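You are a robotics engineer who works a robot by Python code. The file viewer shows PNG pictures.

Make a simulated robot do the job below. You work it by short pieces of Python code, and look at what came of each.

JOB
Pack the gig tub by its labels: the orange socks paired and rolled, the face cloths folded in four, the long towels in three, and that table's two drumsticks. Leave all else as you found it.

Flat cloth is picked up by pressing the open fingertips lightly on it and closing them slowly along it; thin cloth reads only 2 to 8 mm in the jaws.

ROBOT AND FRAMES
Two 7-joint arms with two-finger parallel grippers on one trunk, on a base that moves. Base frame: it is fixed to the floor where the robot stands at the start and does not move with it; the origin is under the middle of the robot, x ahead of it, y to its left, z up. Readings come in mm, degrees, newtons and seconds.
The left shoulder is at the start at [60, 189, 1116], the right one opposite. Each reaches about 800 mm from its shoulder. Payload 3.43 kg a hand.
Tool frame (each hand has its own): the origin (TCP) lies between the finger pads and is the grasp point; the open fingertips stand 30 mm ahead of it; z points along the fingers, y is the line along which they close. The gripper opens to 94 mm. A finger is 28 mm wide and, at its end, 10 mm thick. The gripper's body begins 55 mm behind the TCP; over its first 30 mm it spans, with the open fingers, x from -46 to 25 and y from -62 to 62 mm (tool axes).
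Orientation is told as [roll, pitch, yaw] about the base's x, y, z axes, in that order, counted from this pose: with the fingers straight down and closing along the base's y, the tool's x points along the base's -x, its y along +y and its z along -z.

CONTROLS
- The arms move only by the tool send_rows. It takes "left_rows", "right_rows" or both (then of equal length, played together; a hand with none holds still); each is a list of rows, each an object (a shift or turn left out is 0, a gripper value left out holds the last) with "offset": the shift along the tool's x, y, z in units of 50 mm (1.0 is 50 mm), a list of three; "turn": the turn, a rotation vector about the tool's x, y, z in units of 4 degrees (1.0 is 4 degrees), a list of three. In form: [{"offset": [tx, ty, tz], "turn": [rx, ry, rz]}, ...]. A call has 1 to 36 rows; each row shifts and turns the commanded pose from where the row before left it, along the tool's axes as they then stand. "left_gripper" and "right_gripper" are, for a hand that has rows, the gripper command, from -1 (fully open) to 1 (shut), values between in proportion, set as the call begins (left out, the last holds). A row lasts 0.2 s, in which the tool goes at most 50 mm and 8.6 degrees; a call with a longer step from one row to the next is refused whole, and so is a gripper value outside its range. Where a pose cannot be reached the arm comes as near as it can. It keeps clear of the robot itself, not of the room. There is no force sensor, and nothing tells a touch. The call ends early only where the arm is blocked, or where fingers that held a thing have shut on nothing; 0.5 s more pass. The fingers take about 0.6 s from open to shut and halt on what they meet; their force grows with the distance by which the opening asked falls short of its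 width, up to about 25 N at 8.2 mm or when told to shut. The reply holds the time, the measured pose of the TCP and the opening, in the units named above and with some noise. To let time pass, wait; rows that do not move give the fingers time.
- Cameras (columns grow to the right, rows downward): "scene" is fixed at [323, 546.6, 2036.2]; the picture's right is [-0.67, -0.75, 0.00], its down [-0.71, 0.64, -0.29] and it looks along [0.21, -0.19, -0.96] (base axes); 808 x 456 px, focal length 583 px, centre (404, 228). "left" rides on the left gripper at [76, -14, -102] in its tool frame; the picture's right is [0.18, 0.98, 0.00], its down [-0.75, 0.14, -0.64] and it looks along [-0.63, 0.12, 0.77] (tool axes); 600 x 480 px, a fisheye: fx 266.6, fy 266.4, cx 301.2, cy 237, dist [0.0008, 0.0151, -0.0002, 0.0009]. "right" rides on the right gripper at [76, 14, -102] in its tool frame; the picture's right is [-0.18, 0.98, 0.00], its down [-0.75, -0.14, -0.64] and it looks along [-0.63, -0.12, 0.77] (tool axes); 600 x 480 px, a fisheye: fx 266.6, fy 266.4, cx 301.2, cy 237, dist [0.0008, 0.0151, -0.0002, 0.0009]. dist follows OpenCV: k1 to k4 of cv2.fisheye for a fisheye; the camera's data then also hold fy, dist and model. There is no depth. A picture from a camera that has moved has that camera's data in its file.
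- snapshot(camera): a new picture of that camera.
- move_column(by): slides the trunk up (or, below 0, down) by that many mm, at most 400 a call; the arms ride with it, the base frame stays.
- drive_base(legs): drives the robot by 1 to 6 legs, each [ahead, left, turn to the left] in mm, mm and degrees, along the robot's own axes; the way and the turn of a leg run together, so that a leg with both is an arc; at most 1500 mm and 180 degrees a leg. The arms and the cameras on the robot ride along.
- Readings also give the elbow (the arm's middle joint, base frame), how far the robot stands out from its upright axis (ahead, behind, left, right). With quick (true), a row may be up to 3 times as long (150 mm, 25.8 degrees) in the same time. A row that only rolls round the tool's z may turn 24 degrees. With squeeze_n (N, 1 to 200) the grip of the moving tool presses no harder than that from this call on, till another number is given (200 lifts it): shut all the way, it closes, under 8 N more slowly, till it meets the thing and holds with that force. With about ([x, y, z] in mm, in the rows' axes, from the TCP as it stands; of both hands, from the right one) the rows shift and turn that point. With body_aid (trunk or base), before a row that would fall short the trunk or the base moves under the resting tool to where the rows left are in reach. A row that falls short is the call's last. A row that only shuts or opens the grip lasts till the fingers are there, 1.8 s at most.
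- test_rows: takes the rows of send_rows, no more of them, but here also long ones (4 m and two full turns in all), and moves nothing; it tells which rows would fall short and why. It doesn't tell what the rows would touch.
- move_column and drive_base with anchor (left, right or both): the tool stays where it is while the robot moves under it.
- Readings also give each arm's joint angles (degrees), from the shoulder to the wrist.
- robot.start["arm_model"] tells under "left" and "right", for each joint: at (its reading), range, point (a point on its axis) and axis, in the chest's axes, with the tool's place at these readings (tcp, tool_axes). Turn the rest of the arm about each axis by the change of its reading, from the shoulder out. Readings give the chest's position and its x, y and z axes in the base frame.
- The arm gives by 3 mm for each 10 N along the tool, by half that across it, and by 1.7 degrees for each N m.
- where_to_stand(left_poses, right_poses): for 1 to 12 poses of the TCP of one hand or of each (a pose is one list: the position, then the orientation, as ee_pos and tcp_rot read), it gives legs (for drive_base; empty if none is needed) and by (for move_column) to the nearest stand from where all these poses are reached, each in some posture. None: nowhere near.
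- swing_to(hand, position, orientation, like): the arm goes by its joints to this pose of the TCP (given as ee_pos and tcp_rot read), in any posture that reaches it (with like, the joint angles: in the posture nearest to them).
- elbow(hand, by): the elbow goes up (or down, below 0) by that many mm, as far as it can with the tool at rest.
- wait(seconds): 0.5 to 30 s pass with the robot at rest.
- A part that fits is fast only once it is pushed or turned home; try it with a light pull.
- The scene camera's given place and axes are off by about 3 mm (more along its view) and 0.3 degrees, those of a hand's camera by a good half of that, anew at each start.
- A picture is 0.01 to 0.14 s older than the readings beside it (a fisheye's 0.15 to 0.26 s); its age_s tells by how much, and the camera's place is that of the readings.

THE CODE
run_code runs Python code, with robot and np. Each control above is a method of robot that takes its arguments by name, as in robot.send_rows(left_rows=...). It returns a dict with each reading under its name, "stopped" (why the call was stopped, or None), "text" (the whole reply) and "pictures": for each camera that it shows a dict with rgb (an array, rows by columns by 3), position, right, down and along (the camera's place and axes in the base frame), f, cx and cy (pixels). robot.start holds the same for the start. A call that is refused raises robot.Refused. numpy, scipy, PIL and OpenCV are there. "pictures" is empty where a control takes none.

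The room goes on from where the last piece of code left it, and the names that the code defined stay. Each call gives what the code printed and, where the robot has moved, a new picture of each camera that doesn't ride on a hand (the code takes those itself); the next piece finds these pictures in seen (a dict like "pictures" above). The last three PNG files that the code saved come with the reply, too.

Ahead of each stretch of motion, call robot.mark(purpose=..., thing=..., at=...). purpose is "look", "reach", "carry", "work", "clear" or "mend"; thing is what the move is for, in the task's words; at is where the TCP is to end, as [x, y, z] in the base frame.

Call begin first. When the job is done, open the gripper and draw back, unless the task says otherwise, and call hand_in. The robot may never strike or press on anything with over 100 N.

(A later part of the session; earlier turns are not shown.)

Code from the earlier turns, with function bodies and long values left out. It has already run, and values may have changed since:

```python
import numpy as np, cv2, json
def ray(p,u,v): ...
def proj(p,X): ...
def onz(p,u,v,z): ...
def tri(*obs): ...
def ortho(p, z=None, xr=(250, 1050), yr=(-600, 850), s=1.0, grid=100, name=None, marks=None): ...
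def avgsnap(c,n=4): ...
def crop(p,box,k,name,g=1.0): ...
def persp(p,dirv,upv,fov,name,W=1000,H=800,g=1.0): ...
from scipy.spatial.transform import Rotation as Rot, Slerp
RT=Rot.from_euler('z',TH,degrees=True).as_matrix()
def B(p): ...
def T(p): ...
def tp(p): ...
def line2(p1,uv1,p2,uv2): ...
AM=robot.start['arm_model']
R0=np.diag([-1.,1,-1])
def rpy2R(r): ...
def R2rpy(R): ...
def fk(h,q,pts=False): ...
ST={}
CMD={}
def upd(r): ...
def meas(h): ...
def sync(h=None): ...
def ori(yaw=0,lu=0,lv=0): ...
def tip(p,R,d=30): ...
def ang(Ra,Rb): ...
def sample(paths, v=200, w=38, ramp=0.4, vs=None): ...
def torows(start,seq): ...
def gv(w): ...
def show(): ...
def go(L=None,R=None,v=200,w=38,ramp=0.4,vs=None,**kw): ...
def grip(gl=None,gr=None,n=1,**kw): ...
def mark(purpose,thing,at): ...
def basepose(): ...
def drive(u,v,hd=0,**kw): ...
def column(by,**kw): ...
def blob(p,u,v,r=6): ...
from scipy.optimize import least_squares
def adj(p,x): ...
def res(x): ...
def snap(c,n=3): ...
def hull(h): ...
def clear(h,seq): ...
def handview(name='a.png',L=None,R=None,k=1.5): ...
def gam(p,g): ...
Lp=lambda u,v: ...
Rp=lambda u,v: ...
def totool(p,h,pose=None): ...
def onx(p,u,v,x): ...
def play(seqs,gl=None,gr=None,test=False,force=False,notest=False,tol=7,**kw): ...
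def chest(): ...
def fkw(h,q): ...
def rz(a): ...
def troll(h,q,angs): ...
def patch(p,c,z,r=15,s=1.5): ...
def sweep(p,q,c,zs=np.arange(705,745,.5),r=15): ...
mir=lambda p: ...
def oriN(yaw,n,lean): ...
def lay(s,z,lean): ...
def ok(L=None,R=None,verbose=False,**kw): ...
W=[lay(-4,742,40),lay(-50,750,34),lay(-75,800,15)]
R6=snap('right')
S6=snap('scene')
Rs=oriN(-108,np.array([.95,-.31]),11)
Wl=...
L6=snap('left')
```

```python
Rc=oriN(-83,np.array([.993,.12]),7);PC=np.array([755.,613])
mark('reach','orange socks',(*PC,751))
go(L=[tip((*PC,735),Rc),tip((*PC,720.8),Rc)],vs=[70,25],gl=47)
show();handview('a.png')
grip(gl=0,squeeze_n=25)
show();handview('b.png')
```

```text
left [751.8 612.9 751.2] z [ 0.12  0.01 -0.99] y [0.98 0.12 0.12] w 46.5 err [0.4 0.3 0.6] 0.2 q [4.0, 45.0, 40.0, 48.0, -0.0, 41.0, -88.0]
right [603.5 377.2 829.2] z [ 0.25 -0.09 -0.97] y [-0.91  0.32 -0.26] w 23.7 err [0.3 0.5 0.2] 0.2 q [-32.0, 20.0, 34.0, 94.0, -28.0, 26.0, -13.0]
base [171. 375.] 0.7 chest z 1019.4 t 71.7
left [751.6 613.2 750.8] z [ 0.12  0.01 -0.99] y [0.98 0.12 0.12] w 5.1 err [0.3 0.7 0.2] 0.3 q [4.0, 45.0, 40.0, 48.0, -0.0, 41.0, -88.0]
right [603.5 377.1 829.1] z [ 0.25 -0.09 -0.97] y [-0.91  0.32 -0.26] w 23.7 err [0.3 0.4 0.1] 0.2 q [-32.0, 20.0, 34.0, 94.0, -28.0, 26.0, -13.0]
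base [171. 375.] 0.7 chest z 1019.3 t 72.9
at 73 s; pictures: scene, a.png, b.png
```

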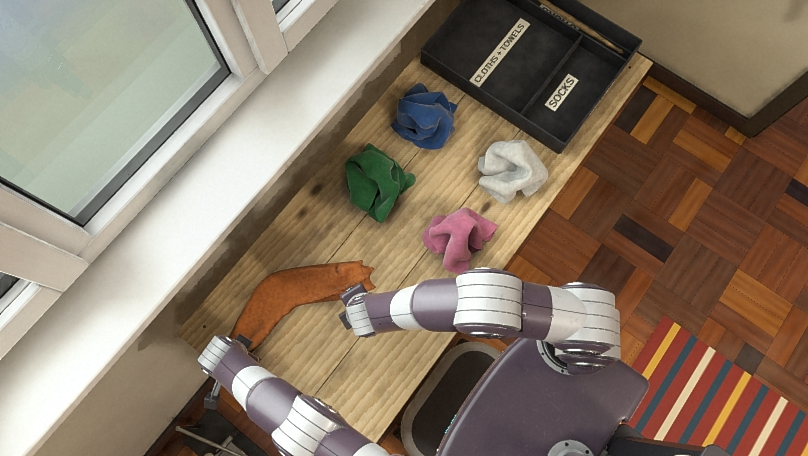

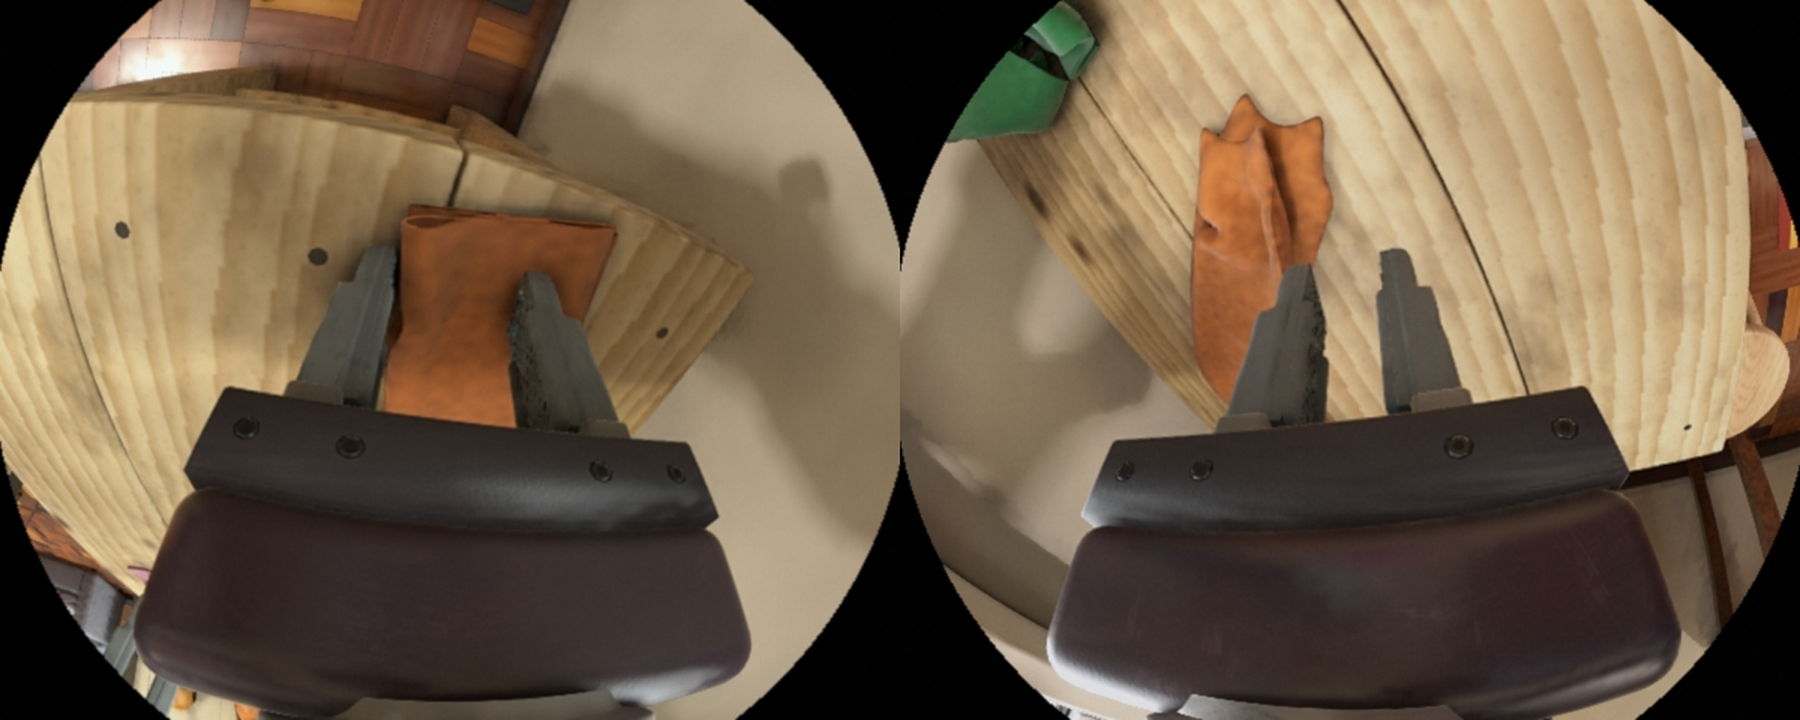

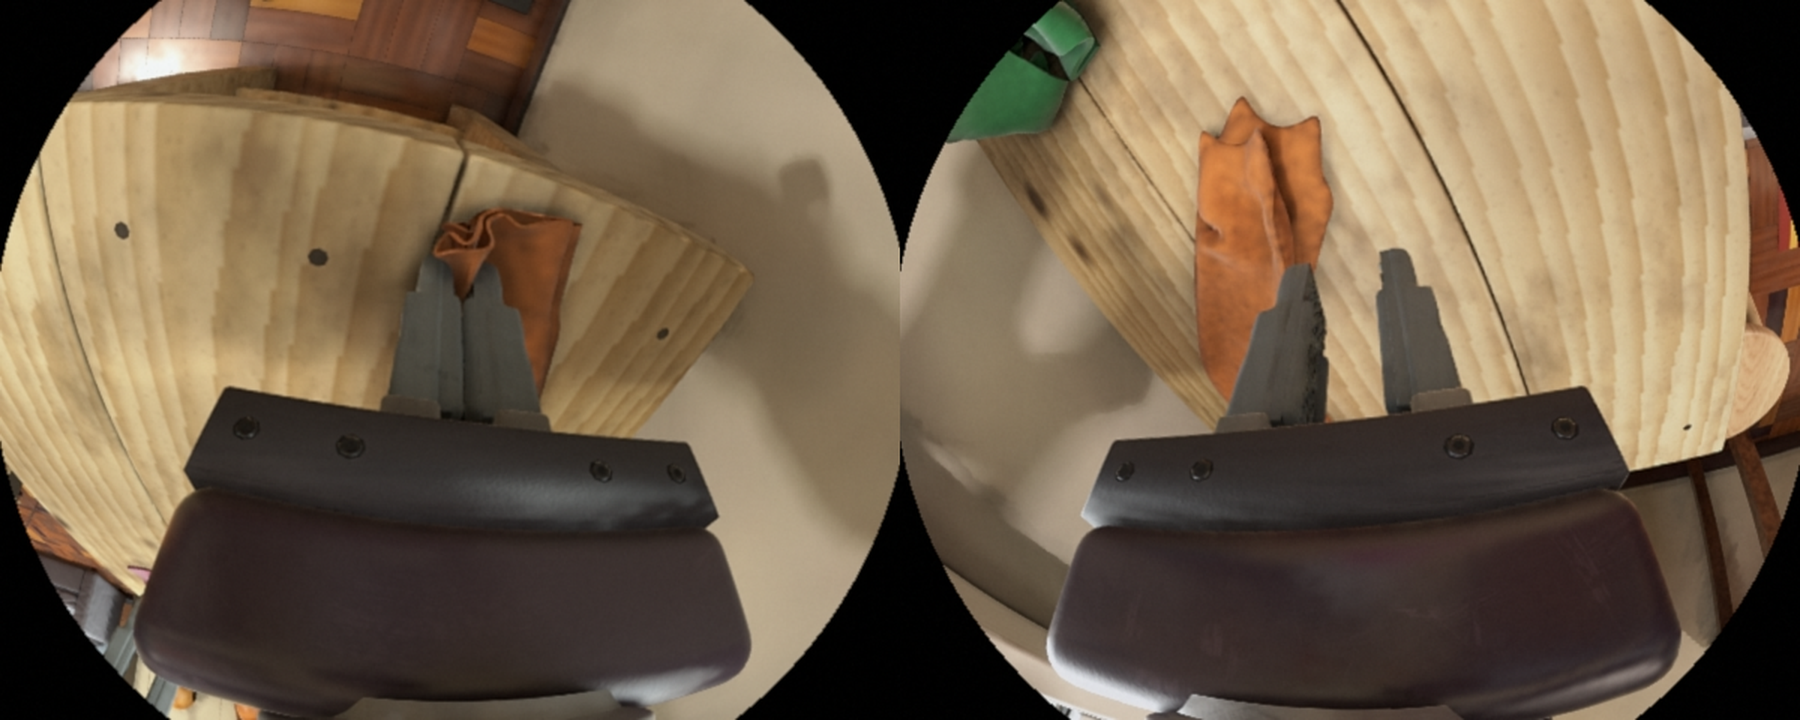

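```python
def fko(h,q):
    p0,_=fkw(h,ST[h+'_joint angles']);p,R=fkw(h,q);return p+meas(h)[0]-p0,R
def straight(h,P,pitch,j5,j7):
    def f(x):
        p,R=fko(h,[*x,j5,0,j7]);return np.r_[p-P,(np.degrees(np.arcsin(-R[2,2]))-pitch)*5]
    s=least_squares(f,[0,10,45,80],bounds=([-129,-18,0,2],[129,155,95,147]))
    q=[*s.x,j5,0,j7];return q,fko(h,q),np.abs(s.fun).max()
for Pm,pi in [((666,389,908),50),((690,370,930),45),((670,360,920),48),((720,380,1000),32),((600,340,1000),48),((610,335,990),48)]:
    q,(p,R),e=straight('right',np.array(Pm),pi,-160,-168);print(Pm,pi,np.round(q),R[:,2].round(2),R[:,0].round(2),round(e,1))
```

```text
(666, 389, 908) 50 [ -24.    1.   50.   90. -160.    0. -168.] [ 0.58  0.27 -0.77] [-0.81  0.21 -0.55] 0.0
(690, 370, 930) 45 [ -21.   -6.   59.   82. -160.    0. -168.] [ 0.66  0.26 -0.71] [-0.75  0.27 -0.6 ] 0.0
(670, 360, 920) 48 [ -21.   -6.   56.   89. -160.    0. -168.] [ 0.62  0.24 -0.74] [-0.78  0.26 -0.57] 0.0
(720, 380, 1000) 32 [ -21.  -18.   76.   65. -160.    0. -168.] [ 0.79  0.31 -0.53] [-0.61  0.33 -0.72] 0.3
(600, 340, 1000) 48 [ -22.    3.    1.  134. -160.    0. -168.] [ 0.62  0.25 -0.74] [-0.78  0.25 -0.57] 0.0
(610, 335, 990) 48 [ -21.   -3.   17.  125. -160.    0. -168.] [ 0.62  0.24 -0.74] [-0.78  0.27 -0.57] 0.0
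at 73 s; pictures: none, as the robot has not moved
```

```python
def swing(h,p,R,like=None):
    kw={} if like is None else {'like':[float(x) for x in like]}
    r=upd(robot.swing_to(hand=h,position=B(p).tolist(),orientation=R2rpy(RT@R).tolist(),**kw));sync(h)
    if r['stopped']: print('STOPPED',r['stopped'])
    return r
q,(p,R),e=straight('right',np.array((615,335,1005)),45,-158,-166);print(np.round(q),e)
mark('reach','orange socks',p)
swing('right',p,R,q);show()
def dirR(az,pitch,roll):
    # tool z at azimuth az, pitched down by pitch; roll about tool z from camera-below
    return rz(az)@Rot.from_euler('y',-(90-pitch),degrees=True).as_matrix()@R0@rz(roll)
Wl=[tip((757,600,770),oriN(-83,np.array([1,0]),10)),tip((765,540,900),dirR(0,65,90)),tip((760,490,1080),dirR(0,40,100))]
print(ok(L=Wl,verbose=True))
mark('carry','orange socks',Wl[-1][0])
go(L=Wl,v=130)
show();L7=snap('left');R7=snap('right');handview('a.png',L7,R7)
```

```text
[ -20.   -9.   24.  120. -158.    0. -166.] 2.2737367544323206e-13
left [751.3 613.1 750.8] z [ 0.12  0.01 -0.99] y [0.98 0.12 0.12] w 5.1 err [-0.1  0.5  0.2] 0.3 q [4.0, 45.0, 40.0, 47.0, -0.0, 41.0, -88.0]
right [ 614.5  334.2 1004.5] z [ 0.66  0.25 -0.71] y [0.1  0.91 0.41] w 23.7 err [0. 0. 0.] 0.0 q [-20.0, -10.0, 25.0, 120.0, -162.0, 1.0, -162.0]
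base [171. 375.] 0.7 chest z 1019.3 t 75.7
True
left [ 736.8  490.2 1098.7] z [ 0.76 -0.   -0.64] y [ 0.63 -0.17  0.75] w 4.9 err [-0.2  0.2 -0.6] 0.3 q [-13.0, -9.0, 42.0, 77.0, -25.0, 22.0, -68.0]
right [ 615.6  334.5 1004.7] z [ 0.66  0.25 -0.71] y [0.1  0.91 0.41] w 23.7 err [1.1 0.3 0.2] 0.0 q [-20.0, -11.0, 28.0, 119.0, -163.0, 1.0, -161.0]
base [171. 375.] 0.7 chest z 1021.7 t 79.7
at 84 s; pictures: scene, a.png
```

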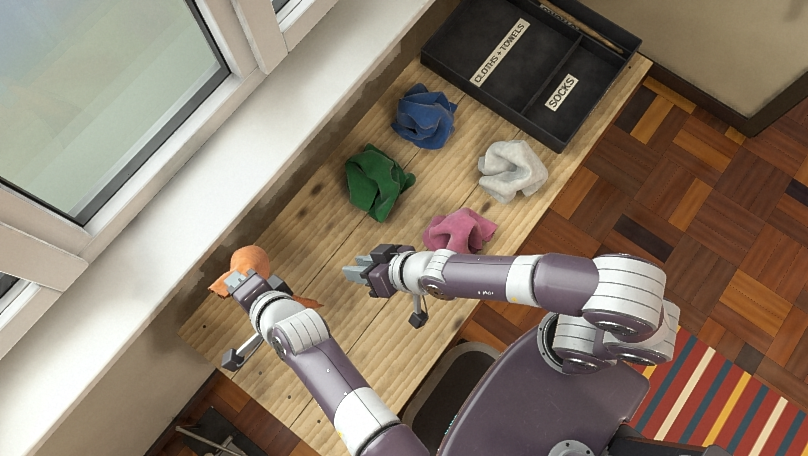

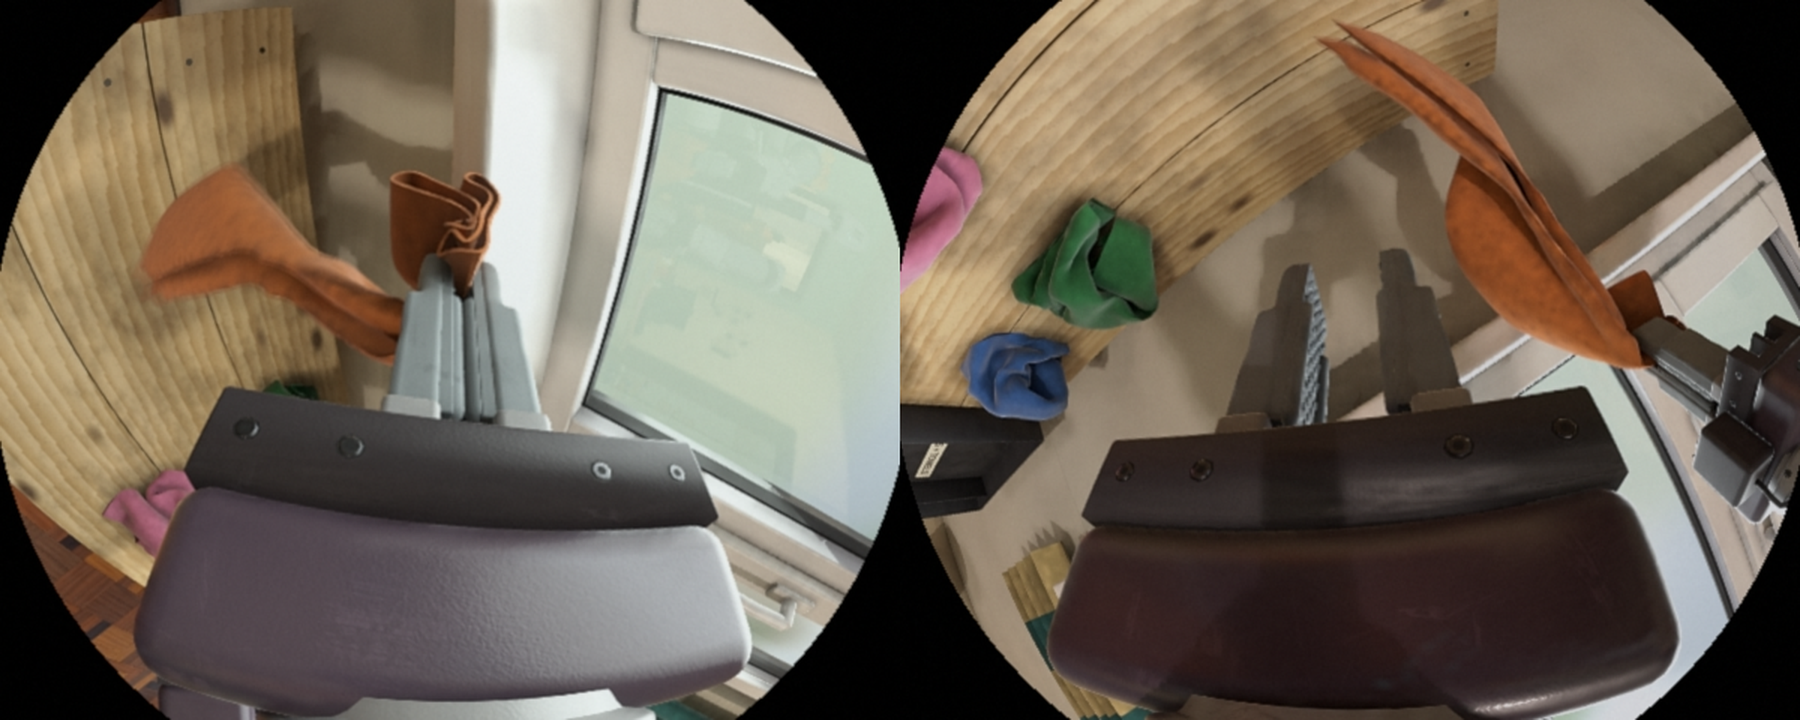

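```python
L7=snap('left',1);R7=snap('right',1);S7=snap('scene',1)
crop(L7,(60,80,360,280),5,'a.png');crop(R7,(240,0,560,280),4,'b.png');crop(S7,(190,230,370,350),7,'c.png')
```

```text
at 84 s; pictures: a.png, b.png, c.png
```

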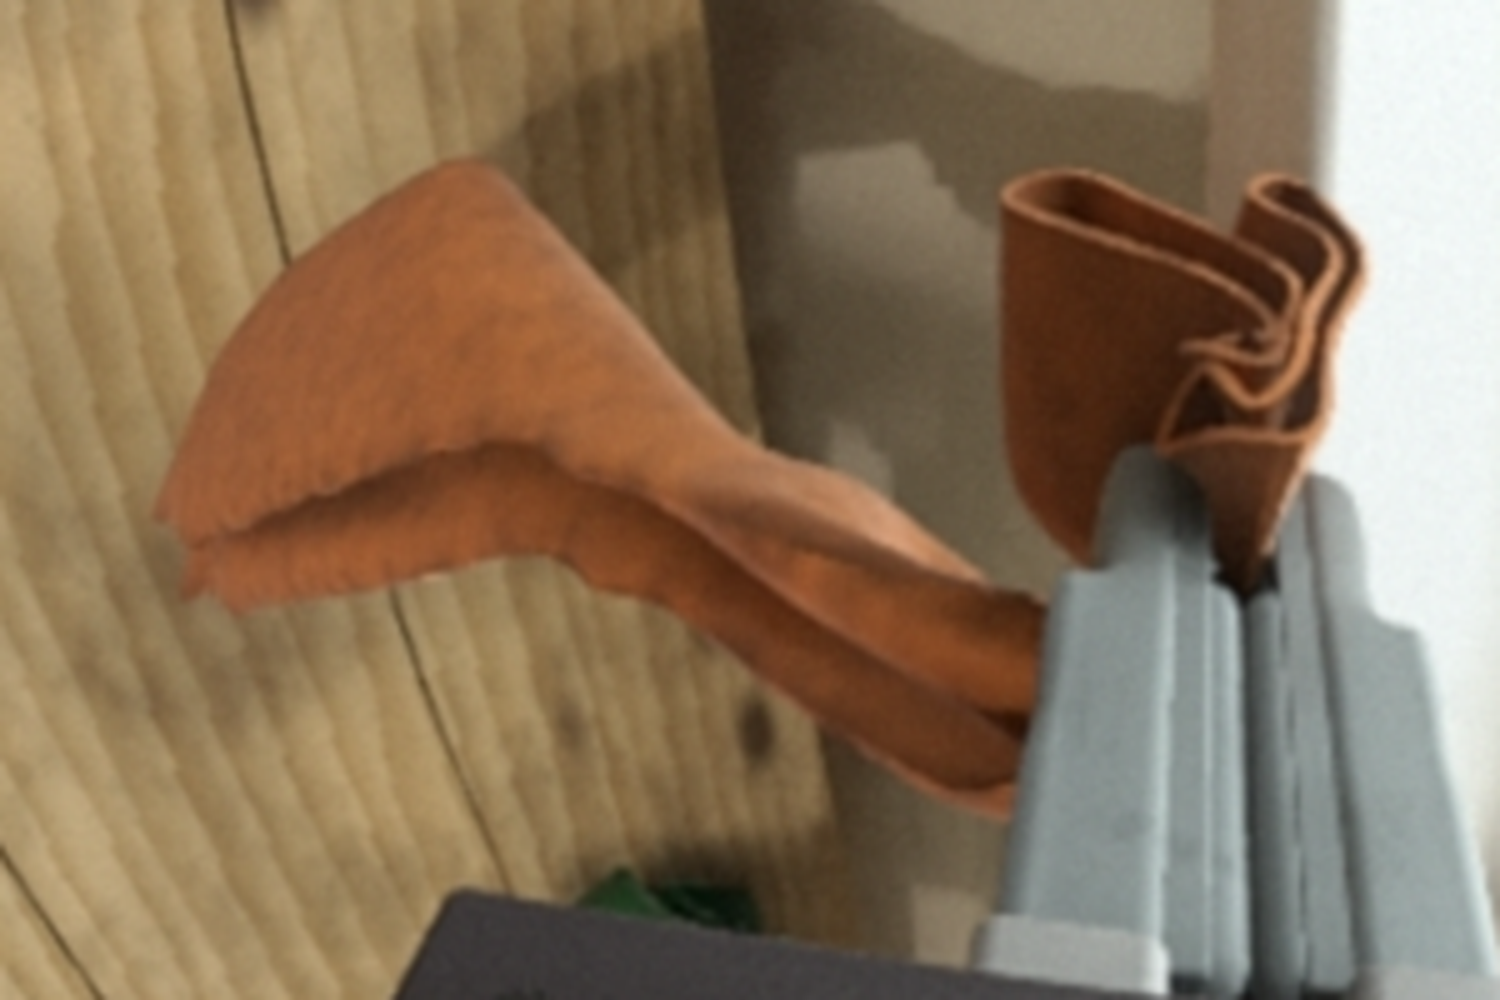

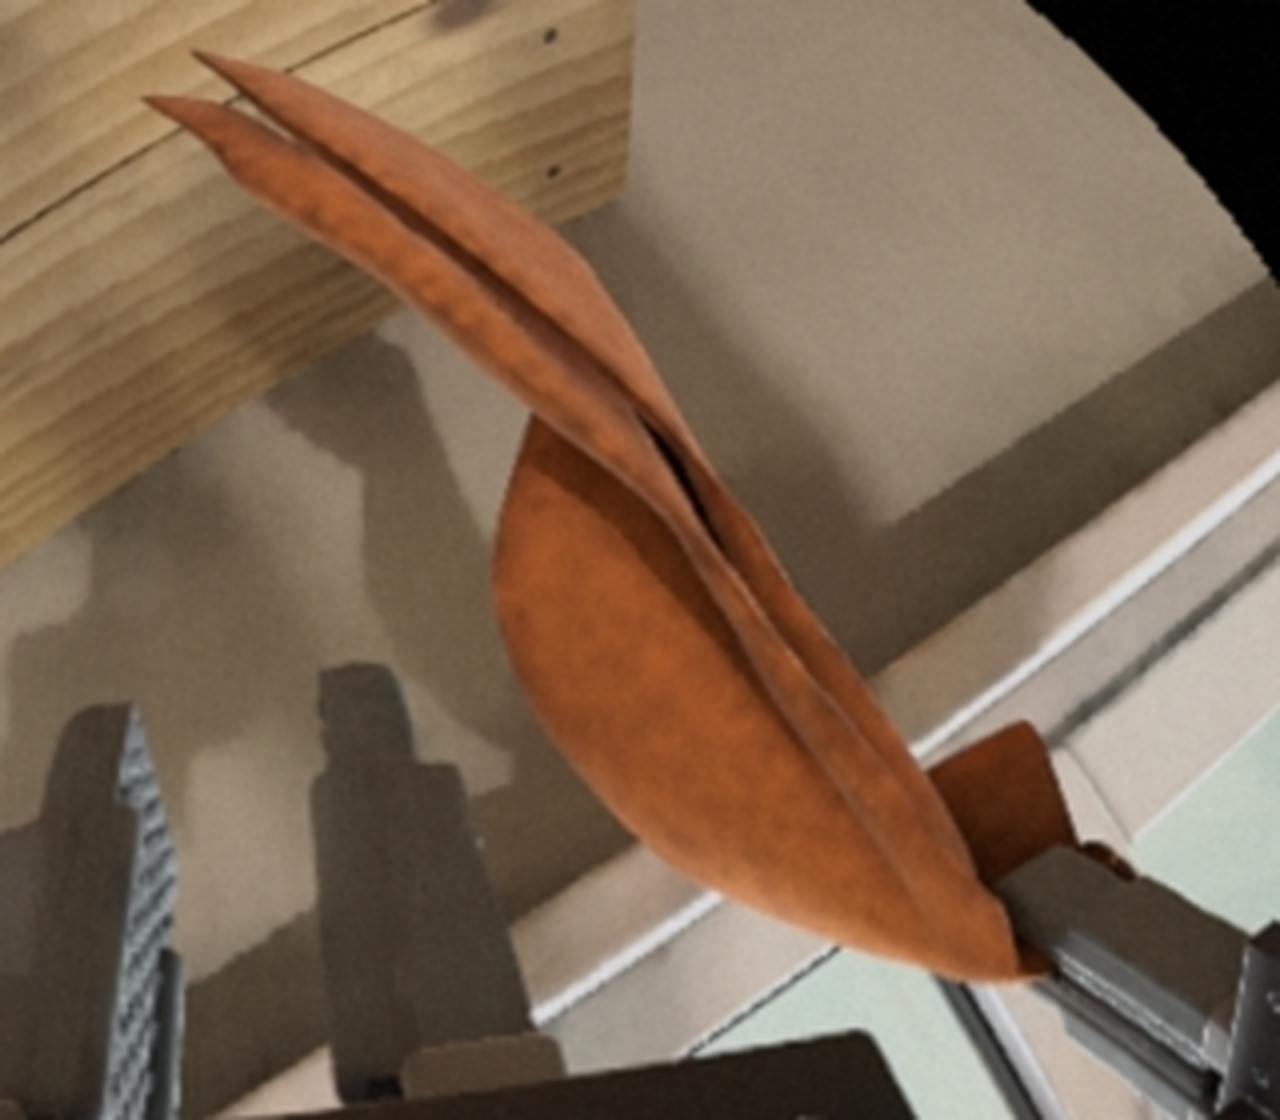

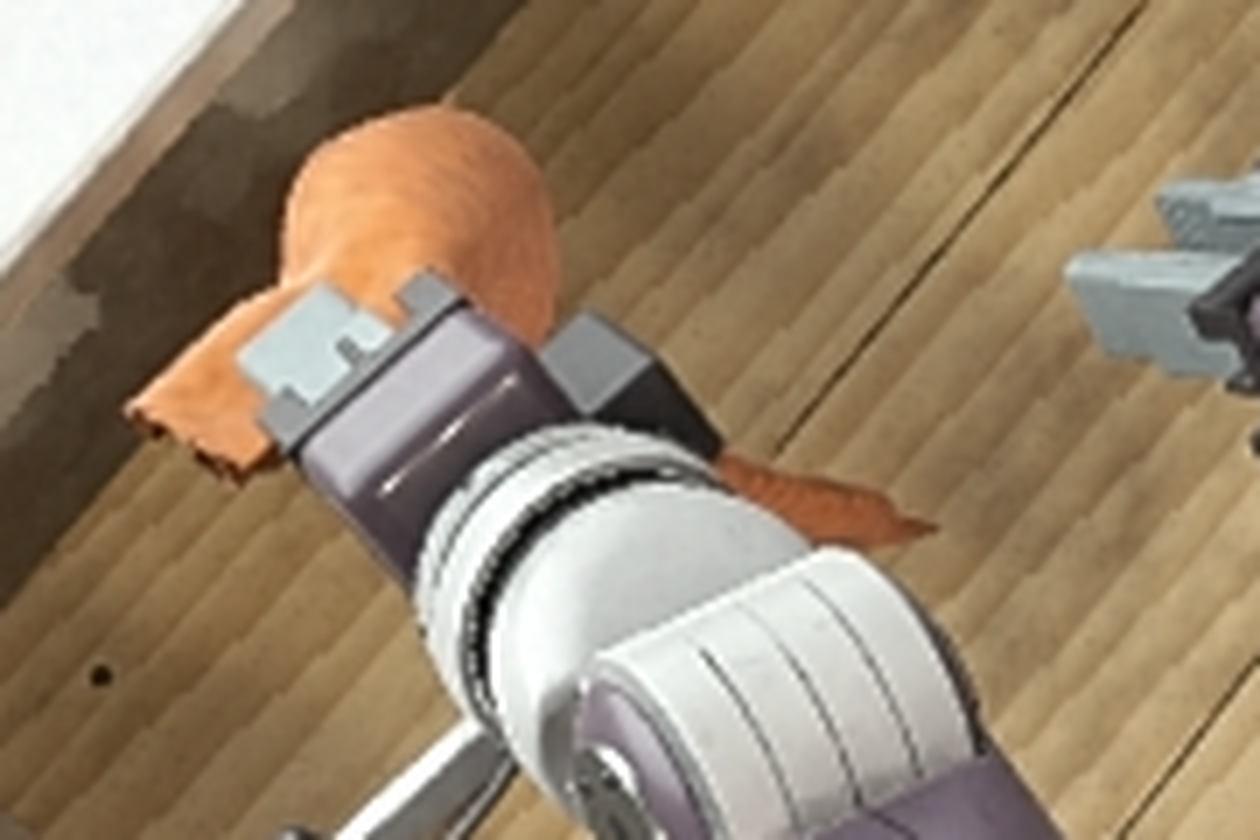

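```python
cp=lambda p,box,k:(lambda u,v:(p,box[0]+(u+.5)/k-.5,box[1]+(v+.5)/k-.5))
l=cp(L7,(60,80),5);r_=cp(R7,(240,0),4);s_=cp(S7,(190,230),7)
print('A horn',tri(r_(143,97),s_(938,527)),tri(r_(143,97),l(190,600)))
print('B horn',tri(r_(193,50),l(190,550)),tri(r_(193,50),l(157,520)))
print('A shoulder',tri(r_(232,175),s_(885,500)),tri(r_(232,175),l(235,612)))
print('heel B',tri(r_(590,262),l(465,160)))
print('inner bend',tri(r_(640,480),l(545,555)))
```

```text
A horn (array([672.6, 417.1, 786.1]), [1.5, 1.5]) (array([674.7, 416.7, 785.7]), [3.0, 3.0])
B horn (array([676.1, 432.9, 782.6]), [8.6, 8.6]) (array([675.3, 438.5, 775.4]), [2.6, 2.6])
A shoulder (array([683.7, 421.5, 821.4]), [0.6, 0.6]) (array([684.1, 421.1, 821.9]), [1.3, 1.3])
heel B (array([764.5, 516.9, 850.3]), [4.4, 4.4])
inner bend (array([731.2, 457.4, 940.2]), [4.6, 4.6])
at 84 s; pictures: none, as the robot has not moved
```

```python
Wl=[tip((785,560,1152),dirR(-5,8,100))]
mark('carry','orange socks',Wl[-1][0])
go(L=Wl,v=70,w=16,ramp=0.8)
column(-215,anchor='left')
show()
for Pm,pi in [((734,513,870),23),((734,513,870),21),((640,452,875),36)]:
    q,(p,R),e=straight('right',np.array(Pm),pi,-160,-164);print(Pm,pi,np.round(q),R[:,2].round(2),R[:,0].round(2),round(e,1))
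handview()
```

```text
left hand would fall short: row 8, 9, 10, 11, 12, 13 (row 8: joint 2 at its end (1 is at the shoulder); short by 4.0 mm and 1.0 degrees; another posture of the arm reaches the last pose; with body_aid the robot looks for a place from which the rows are in reach)
Traceback (most recent call last):
  File "code44", line 3, in <module>
    go(L=Wl,v=70,w=16,ramp=0.8)
    ~~^^^^^^^^^^^^^^^^^^^^^^^^^
  File "code7", line 82, in go
    return play(sample(paths,v,w,ramp,vs),**kw)
  File "code23", line 12, in play
    if 'every row is in reach' not in r['text']: print(r['text']);raise Exception('reach')
                                                                  ^^^^^^^^^^^^^^^^^^^^^^^^
Exception: reach
at 84 s; pictures: scene
```

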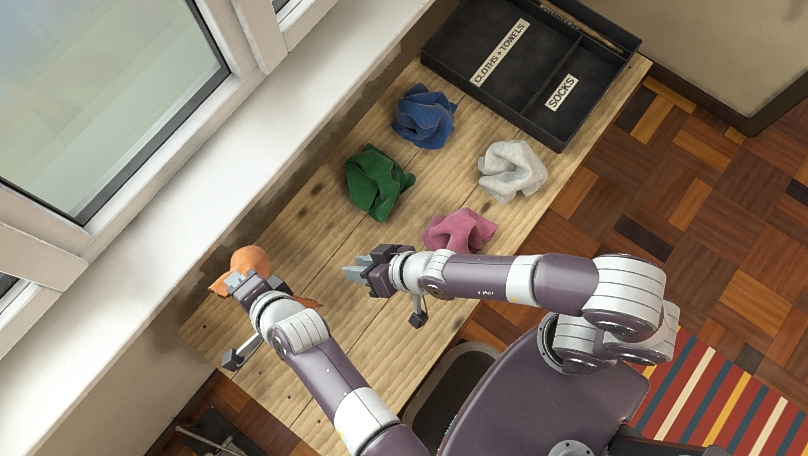

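```python
def ik(h,p,R,q0=None,dz=0,db=(0,0)):
    q0=np.array(ST[h+'_joint angles'] if q0 is None else q0,float);rg=np.array(AM[h]['range'])
    off=meas(h)[0]-fkw(h,ST[h+'_joint angles'])[0]+np.array([db[0],db[1],dz]);c,A=chest()
    def f(q):
        a,Q=fk(h,q);return np.r_[c+A@a+off-p,np.degrees(Rot.from_matrix((A@Q).T@R).as_rotvec())*4,(q-q0)*0.01]
    s=least_squares(f,np.clip(q0,rg[:,0]+.5,rg[:,1]-.5),bounds=(rg[:,0],rg[:,1]));return s.x.round(),round(float(np.abs(s.fun[:6]).max()),1)
for pi in (30,22,15):
    P_=tip((785,560,1152),dirR(-5,pi,100))
    print(pi,[ik('left',*P_,dz=d) for d in (0,-110,-215)],ok(L=[P_]))
```

```text
30 [(array([   1.,  -15.,   50.,   64.,   16.,   22., -118.]), 0.0), (array([   1.,   -3.,   28.,   57.,    9.,   39., -111.]), 0.0), (array([   1.,   22.,  -12.,   53.,    7.,   55., -107.]), 10.4)] True
22 [(array([  2.,   4.,   9., 103., -67.,  -7., -36.]), 0.0), (array([   2.,  -11.,   39.,   60.,   15.,   27., -116.]), 0.0), (array([   2.,    6.,   16.,   44.,    9.,   47., -109.]), 0.0)] True
15 [(array([  2., -14.,  43.,  86., -37., -12., -65.]), 0.0), (array([   2.,  -18.,   48.,   61.,   25.,   17., -126.]), 0.0), (array([   2.,   -3.,   25.,   50.,   13.,   34., -112.]), 0.0)] True
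at 84 s; pictures: scene
```

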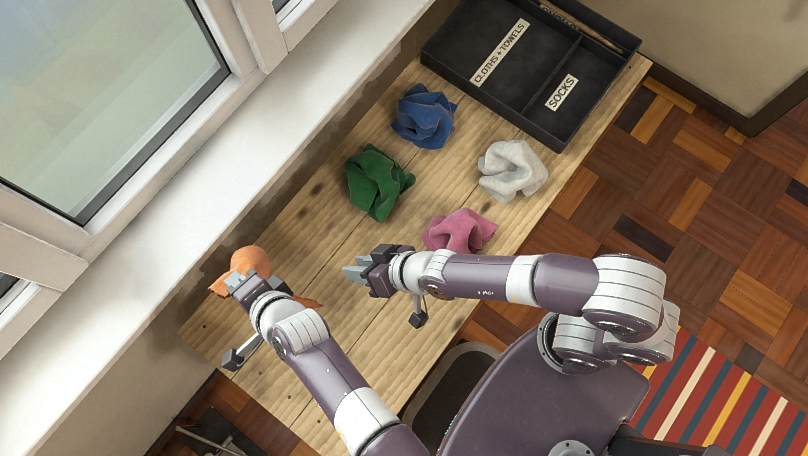

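```python
Wl=[tip((785,560,1150),dirR(-3,22,100))]
mark('carry','orange socks',Wl[-1][0])
go(L=Wl,v=70,w=16,ramp=0.8)
column(-210,anchor='left')
show()
for Pm,pi in [((734,513,870),23),((734,513,870),21),((640,452,875),36)]:
    q,(p,R),e=straight('right',np.array(Pm),pi,-160,-164);print(Pm,pi,np.round(q),R[:,2].round(2),R[:,0].round(2),round(e,1))
handview()
```

```text
left [ 757.   561.6 1160.3] z [ 0.93 -0.04 -0.38] y [ 0.36 -0.19  0.91] w 4.8 err [0. 0. 0.] 0.0 q [0.0, 6.0, 5.0, 106.0, -39.0, -5.0, -62.0]
right [615.1 334.1 992.1] z [ 0.66  0.25 -0.71] y [0.1  0.91 0.41] w 23.7 err [0. 0. 0.] 0.0 q [-20.0, -15.0, 36.0, 115.0, -164.0, 1.0, -160.0]
base [171. 375.] 0.7 chest z 1017.1 t 88.5
(734, 513, 870) 23 [ -32.   18.   95.    5. -160.    0. -164.] [ 0.74  0.48 -0.47] [-0.64  0.28 -0.72] 25.1
(734, 513, 870) 21 [ -32.   21.   95.    2. -160.    0. -164.] [ 0.75  0.48 -0.45] [-0.63  0.29 -0.72] 30.1
(640, 452, 875) 36 [ -32.  -18.   95.   54. -160.    0. -164.] [ 0.64  0.41 -0.65] [-0.76  0.2  -0.62] 23.0
at 89 s; pictures: scene, a.png
```

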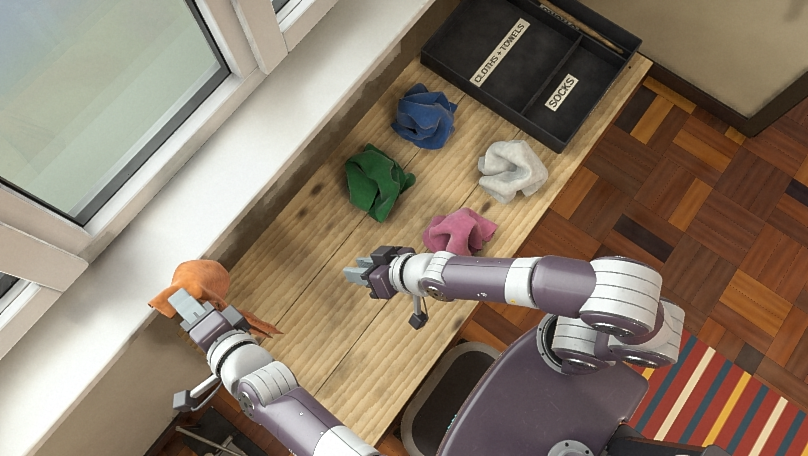

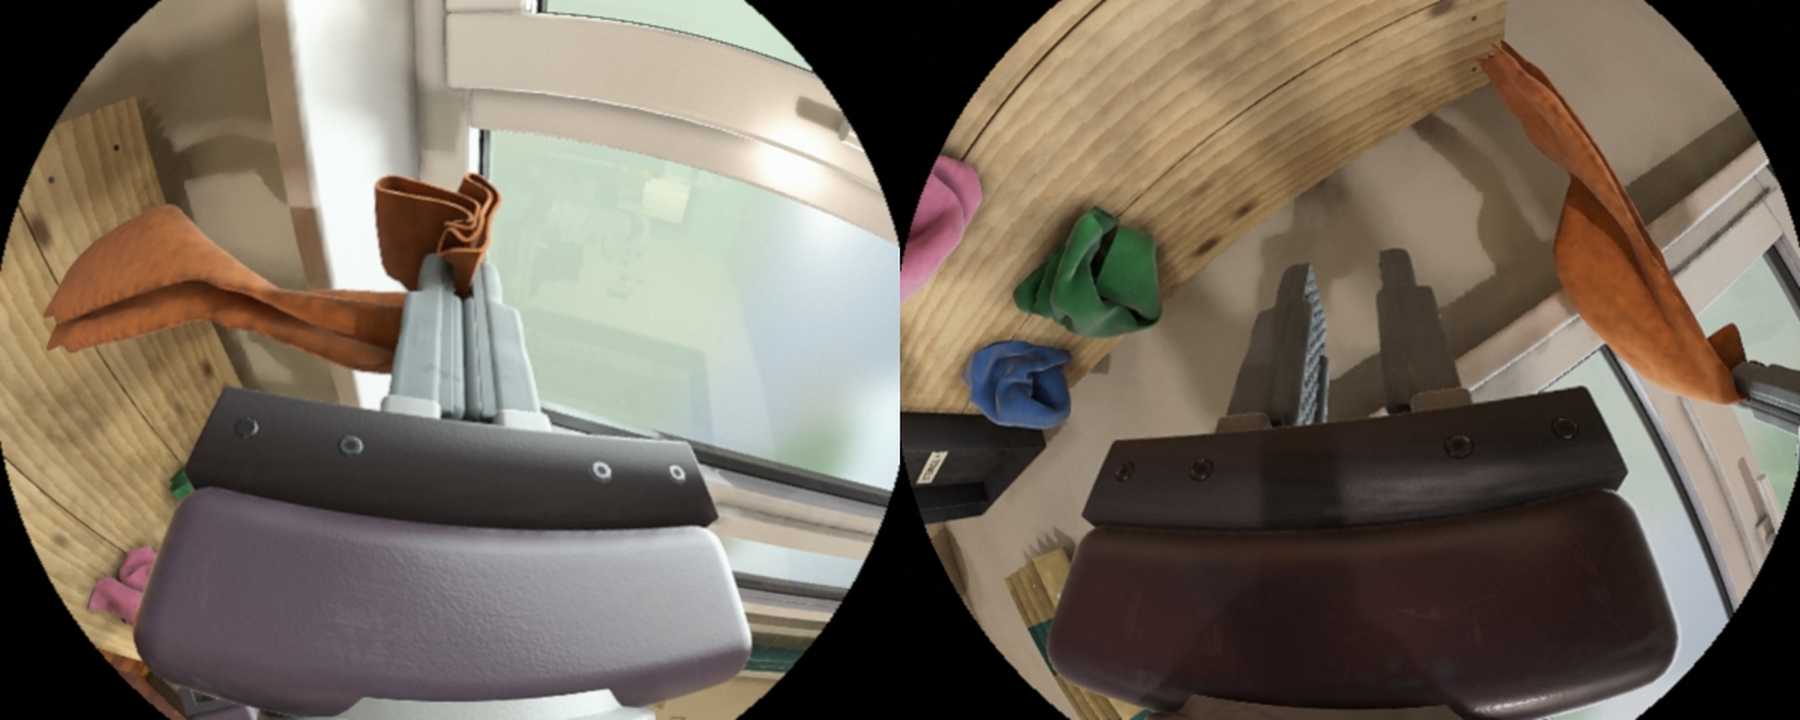

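```python
Wl=[tip((785,560,1352),dirR(-3,21,100))]
print(ok(L=Wl,verbose=True,v=90),ik('left',*Wl[0],q0=[2,6,16,44,9,47,-109]))
for Pm,pi in [((734,513,1070),23),((734,513,1070),21),((640,452,1070),37),((650,458,1070),36)]:
    q,(p,R),e=straight('right',np.array(Pm),pi,-160,-164);print(Pm,pi,np.round(q),R[:,2].round(2),R[:,0].round(2),round(e,1))
q,PRE,e=straight('right',np.array((640,452,1070)),38,-160,-164)
print(ok(R=[PRE],verbose=True))
```

```text
left hand would fall short: row 8, 10, 12 (row 8: joint 5 at its end (1 is at the shoulder); short by 14.0 mm and 0.0 degrees; another posture of the arm reaches the last pose; with body_aid the robot looks for a place from which the rows are in reach)
False (array([   0.,    2.,   19.,   48.,    5.,   42., -105.]), 0.0)
(734, 513, 1070) 23 [ -32.   -3.   62.   54. -160.    0. -164.] [ 0.77  0.5  -0.39] [-0.58  0.32 -0.75] 0.0
(734, 513, 1070) 21 [ -32.   -6.   71.   47. -160.    0. -164.] [ 0.78  0.51 -0.36] [-0.56  0.33 -0.76] 0.0
(640, 452, 1070) 37 [ -32.    9.    0.  118. -160.    0. -164.] [ 0.68  0.43 -0.59] [-0.72  0.23 -0.65] 3.3
(650, 458, 1070) 36 [ -32.   11.    0.  116. -160.    0. -164.] [ 0.68  0.44 -0.58] [-0.71  0.24 -0.66] 1.1
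True
at 89 s; pictures: scene
```

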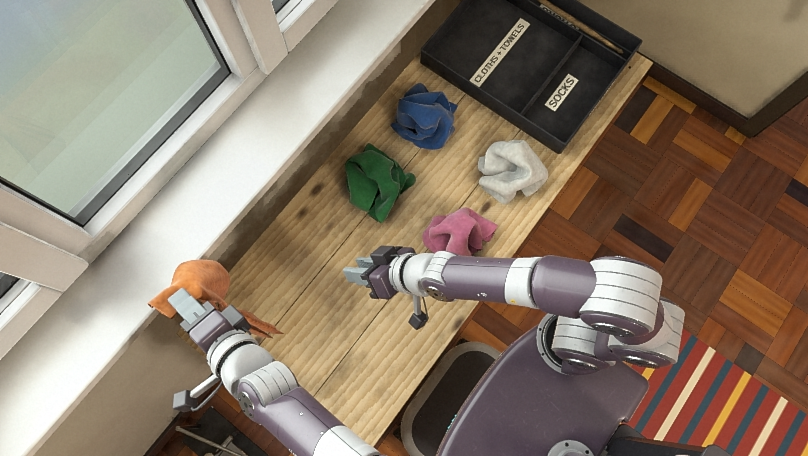

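```python
q,PRE,e=straight('right',np.array((655,462,1060)),34,-160,-164);print(np.round(q),e)
for az in (0,0.7,1.5,-0.7,2.5):
    Wl=[tip((785,566,1190),dirR(az,22,100)),tip((785,568,1352),dirR(az,21,100))]
    Wr=[CMD['right'],PRE]
    g=ok(L=Wl,R=Wr,v=90,ramp=0.8,verbose=True);print(az,g)
    if g: break
if g:
    mark('reach','orange socks',PRE[0])
    go(L=Wl,R=Wr,v=90,ramp=0.8,gr=80)
    show();handview()
```

```text
[ -32.   -4.   32.   97. -160.    0. -164.] 1.8189894035458565e-12
left hand would fall short: row 5, 7, 9, 11, 13, 16 (row 5: joint 5 at its end (1 is at the shoulder); short by 6.0 mm and 1.0 degrees; another posture of the arm reaches the last pose; with body_aid the robot looks for a place from which the rows are in reach)
0 False
left hand would fall short: row 5, 7, 9, 11, 13, 16 (row 5: joint 5 at its end (1 is at the shoulder); short by 9.0 mm and 1.0 degrees; another posture of the arm reaches the last pose; with body_aid the robot looks for a place from which the rows are in reach)
0.7 False
1.5 True
left [ 756.8  567.7 1362.8] z [ 0.93  0.02 -0.36] y [ 0.36 -0.17  0.92] w 4.8 err [-0.2  0.5  0. ] 0.3 q [-1.0, 18.0, -18.0, 73.0, -3.0, 38.0, -97.0]
right [ 657.9  460.6 1057.2] z [ 0.7   0.43 -0.58] y [-0.14  0.87  0.48] w 79.6 err [ 2.9 -1.4 -2.8] 1.8 q [-33.0, 6.0, 12.0, 110.0, -154.0, 3.0, -169.0]
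base [171. 375.] 0.7 chest z 1017.1 t 92.8
at 93 s; pictures: scene, a.png
```

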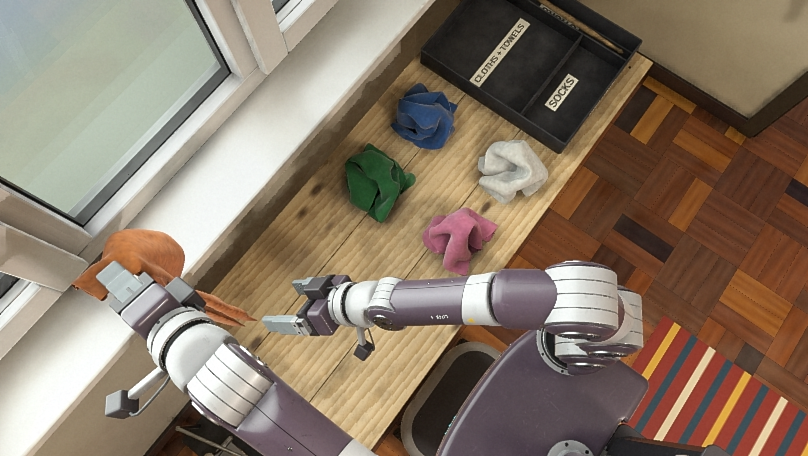

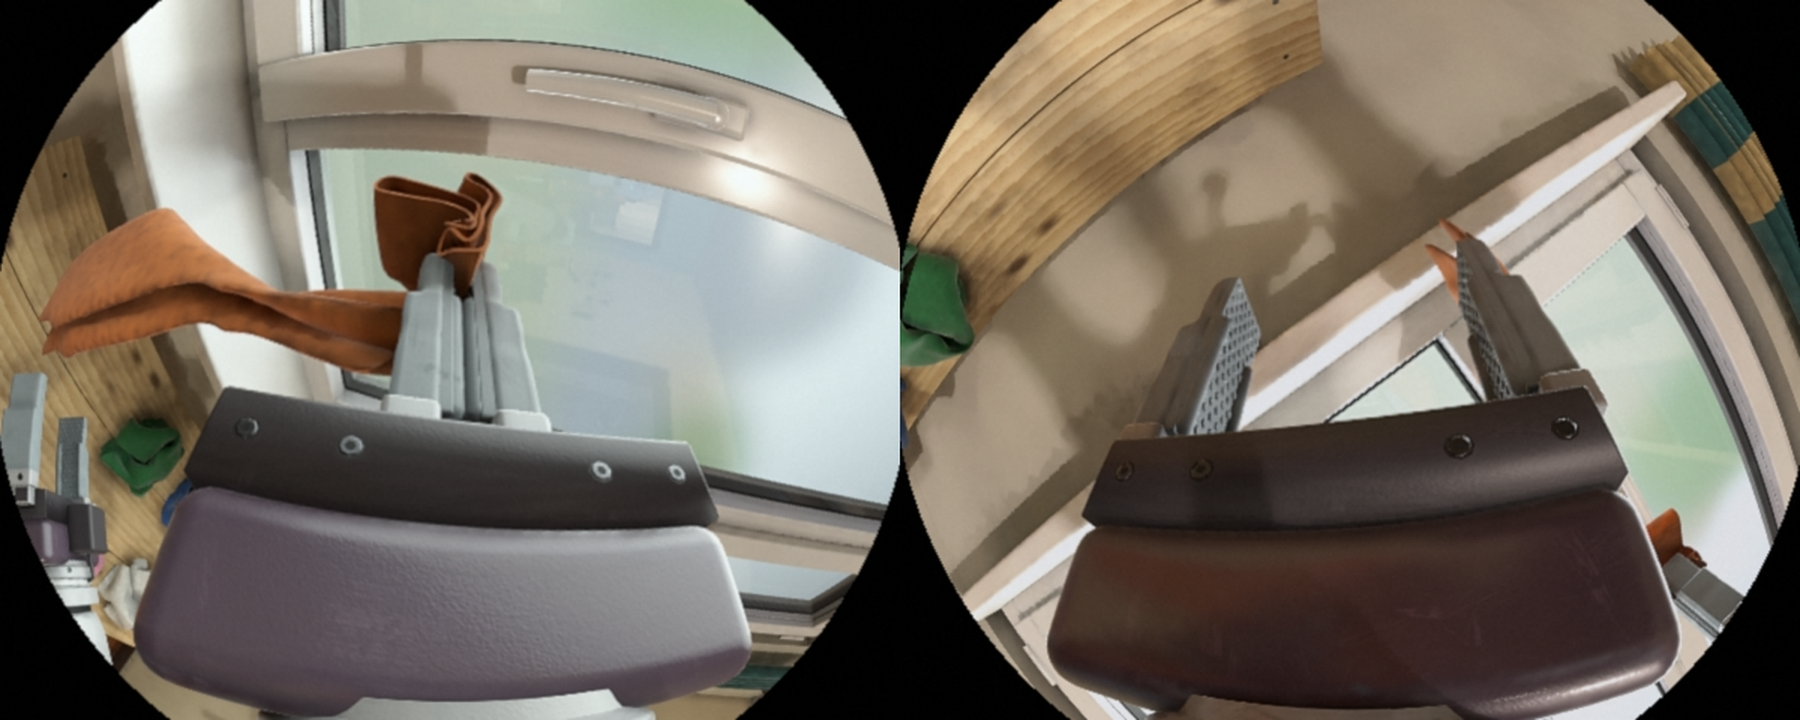

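```python
L7=snap('left',1);R7=snap('right',1);S7=snap('scene',1)
crop(L7,(0,120,280,330),5,'a.png');crop(R7,(300,110,460,270),6,'b.png');crop(S7,(160,250,340,370),7,'c.png')
```

```text
at 93 s; pictures: a.png, b.png, c.png
```

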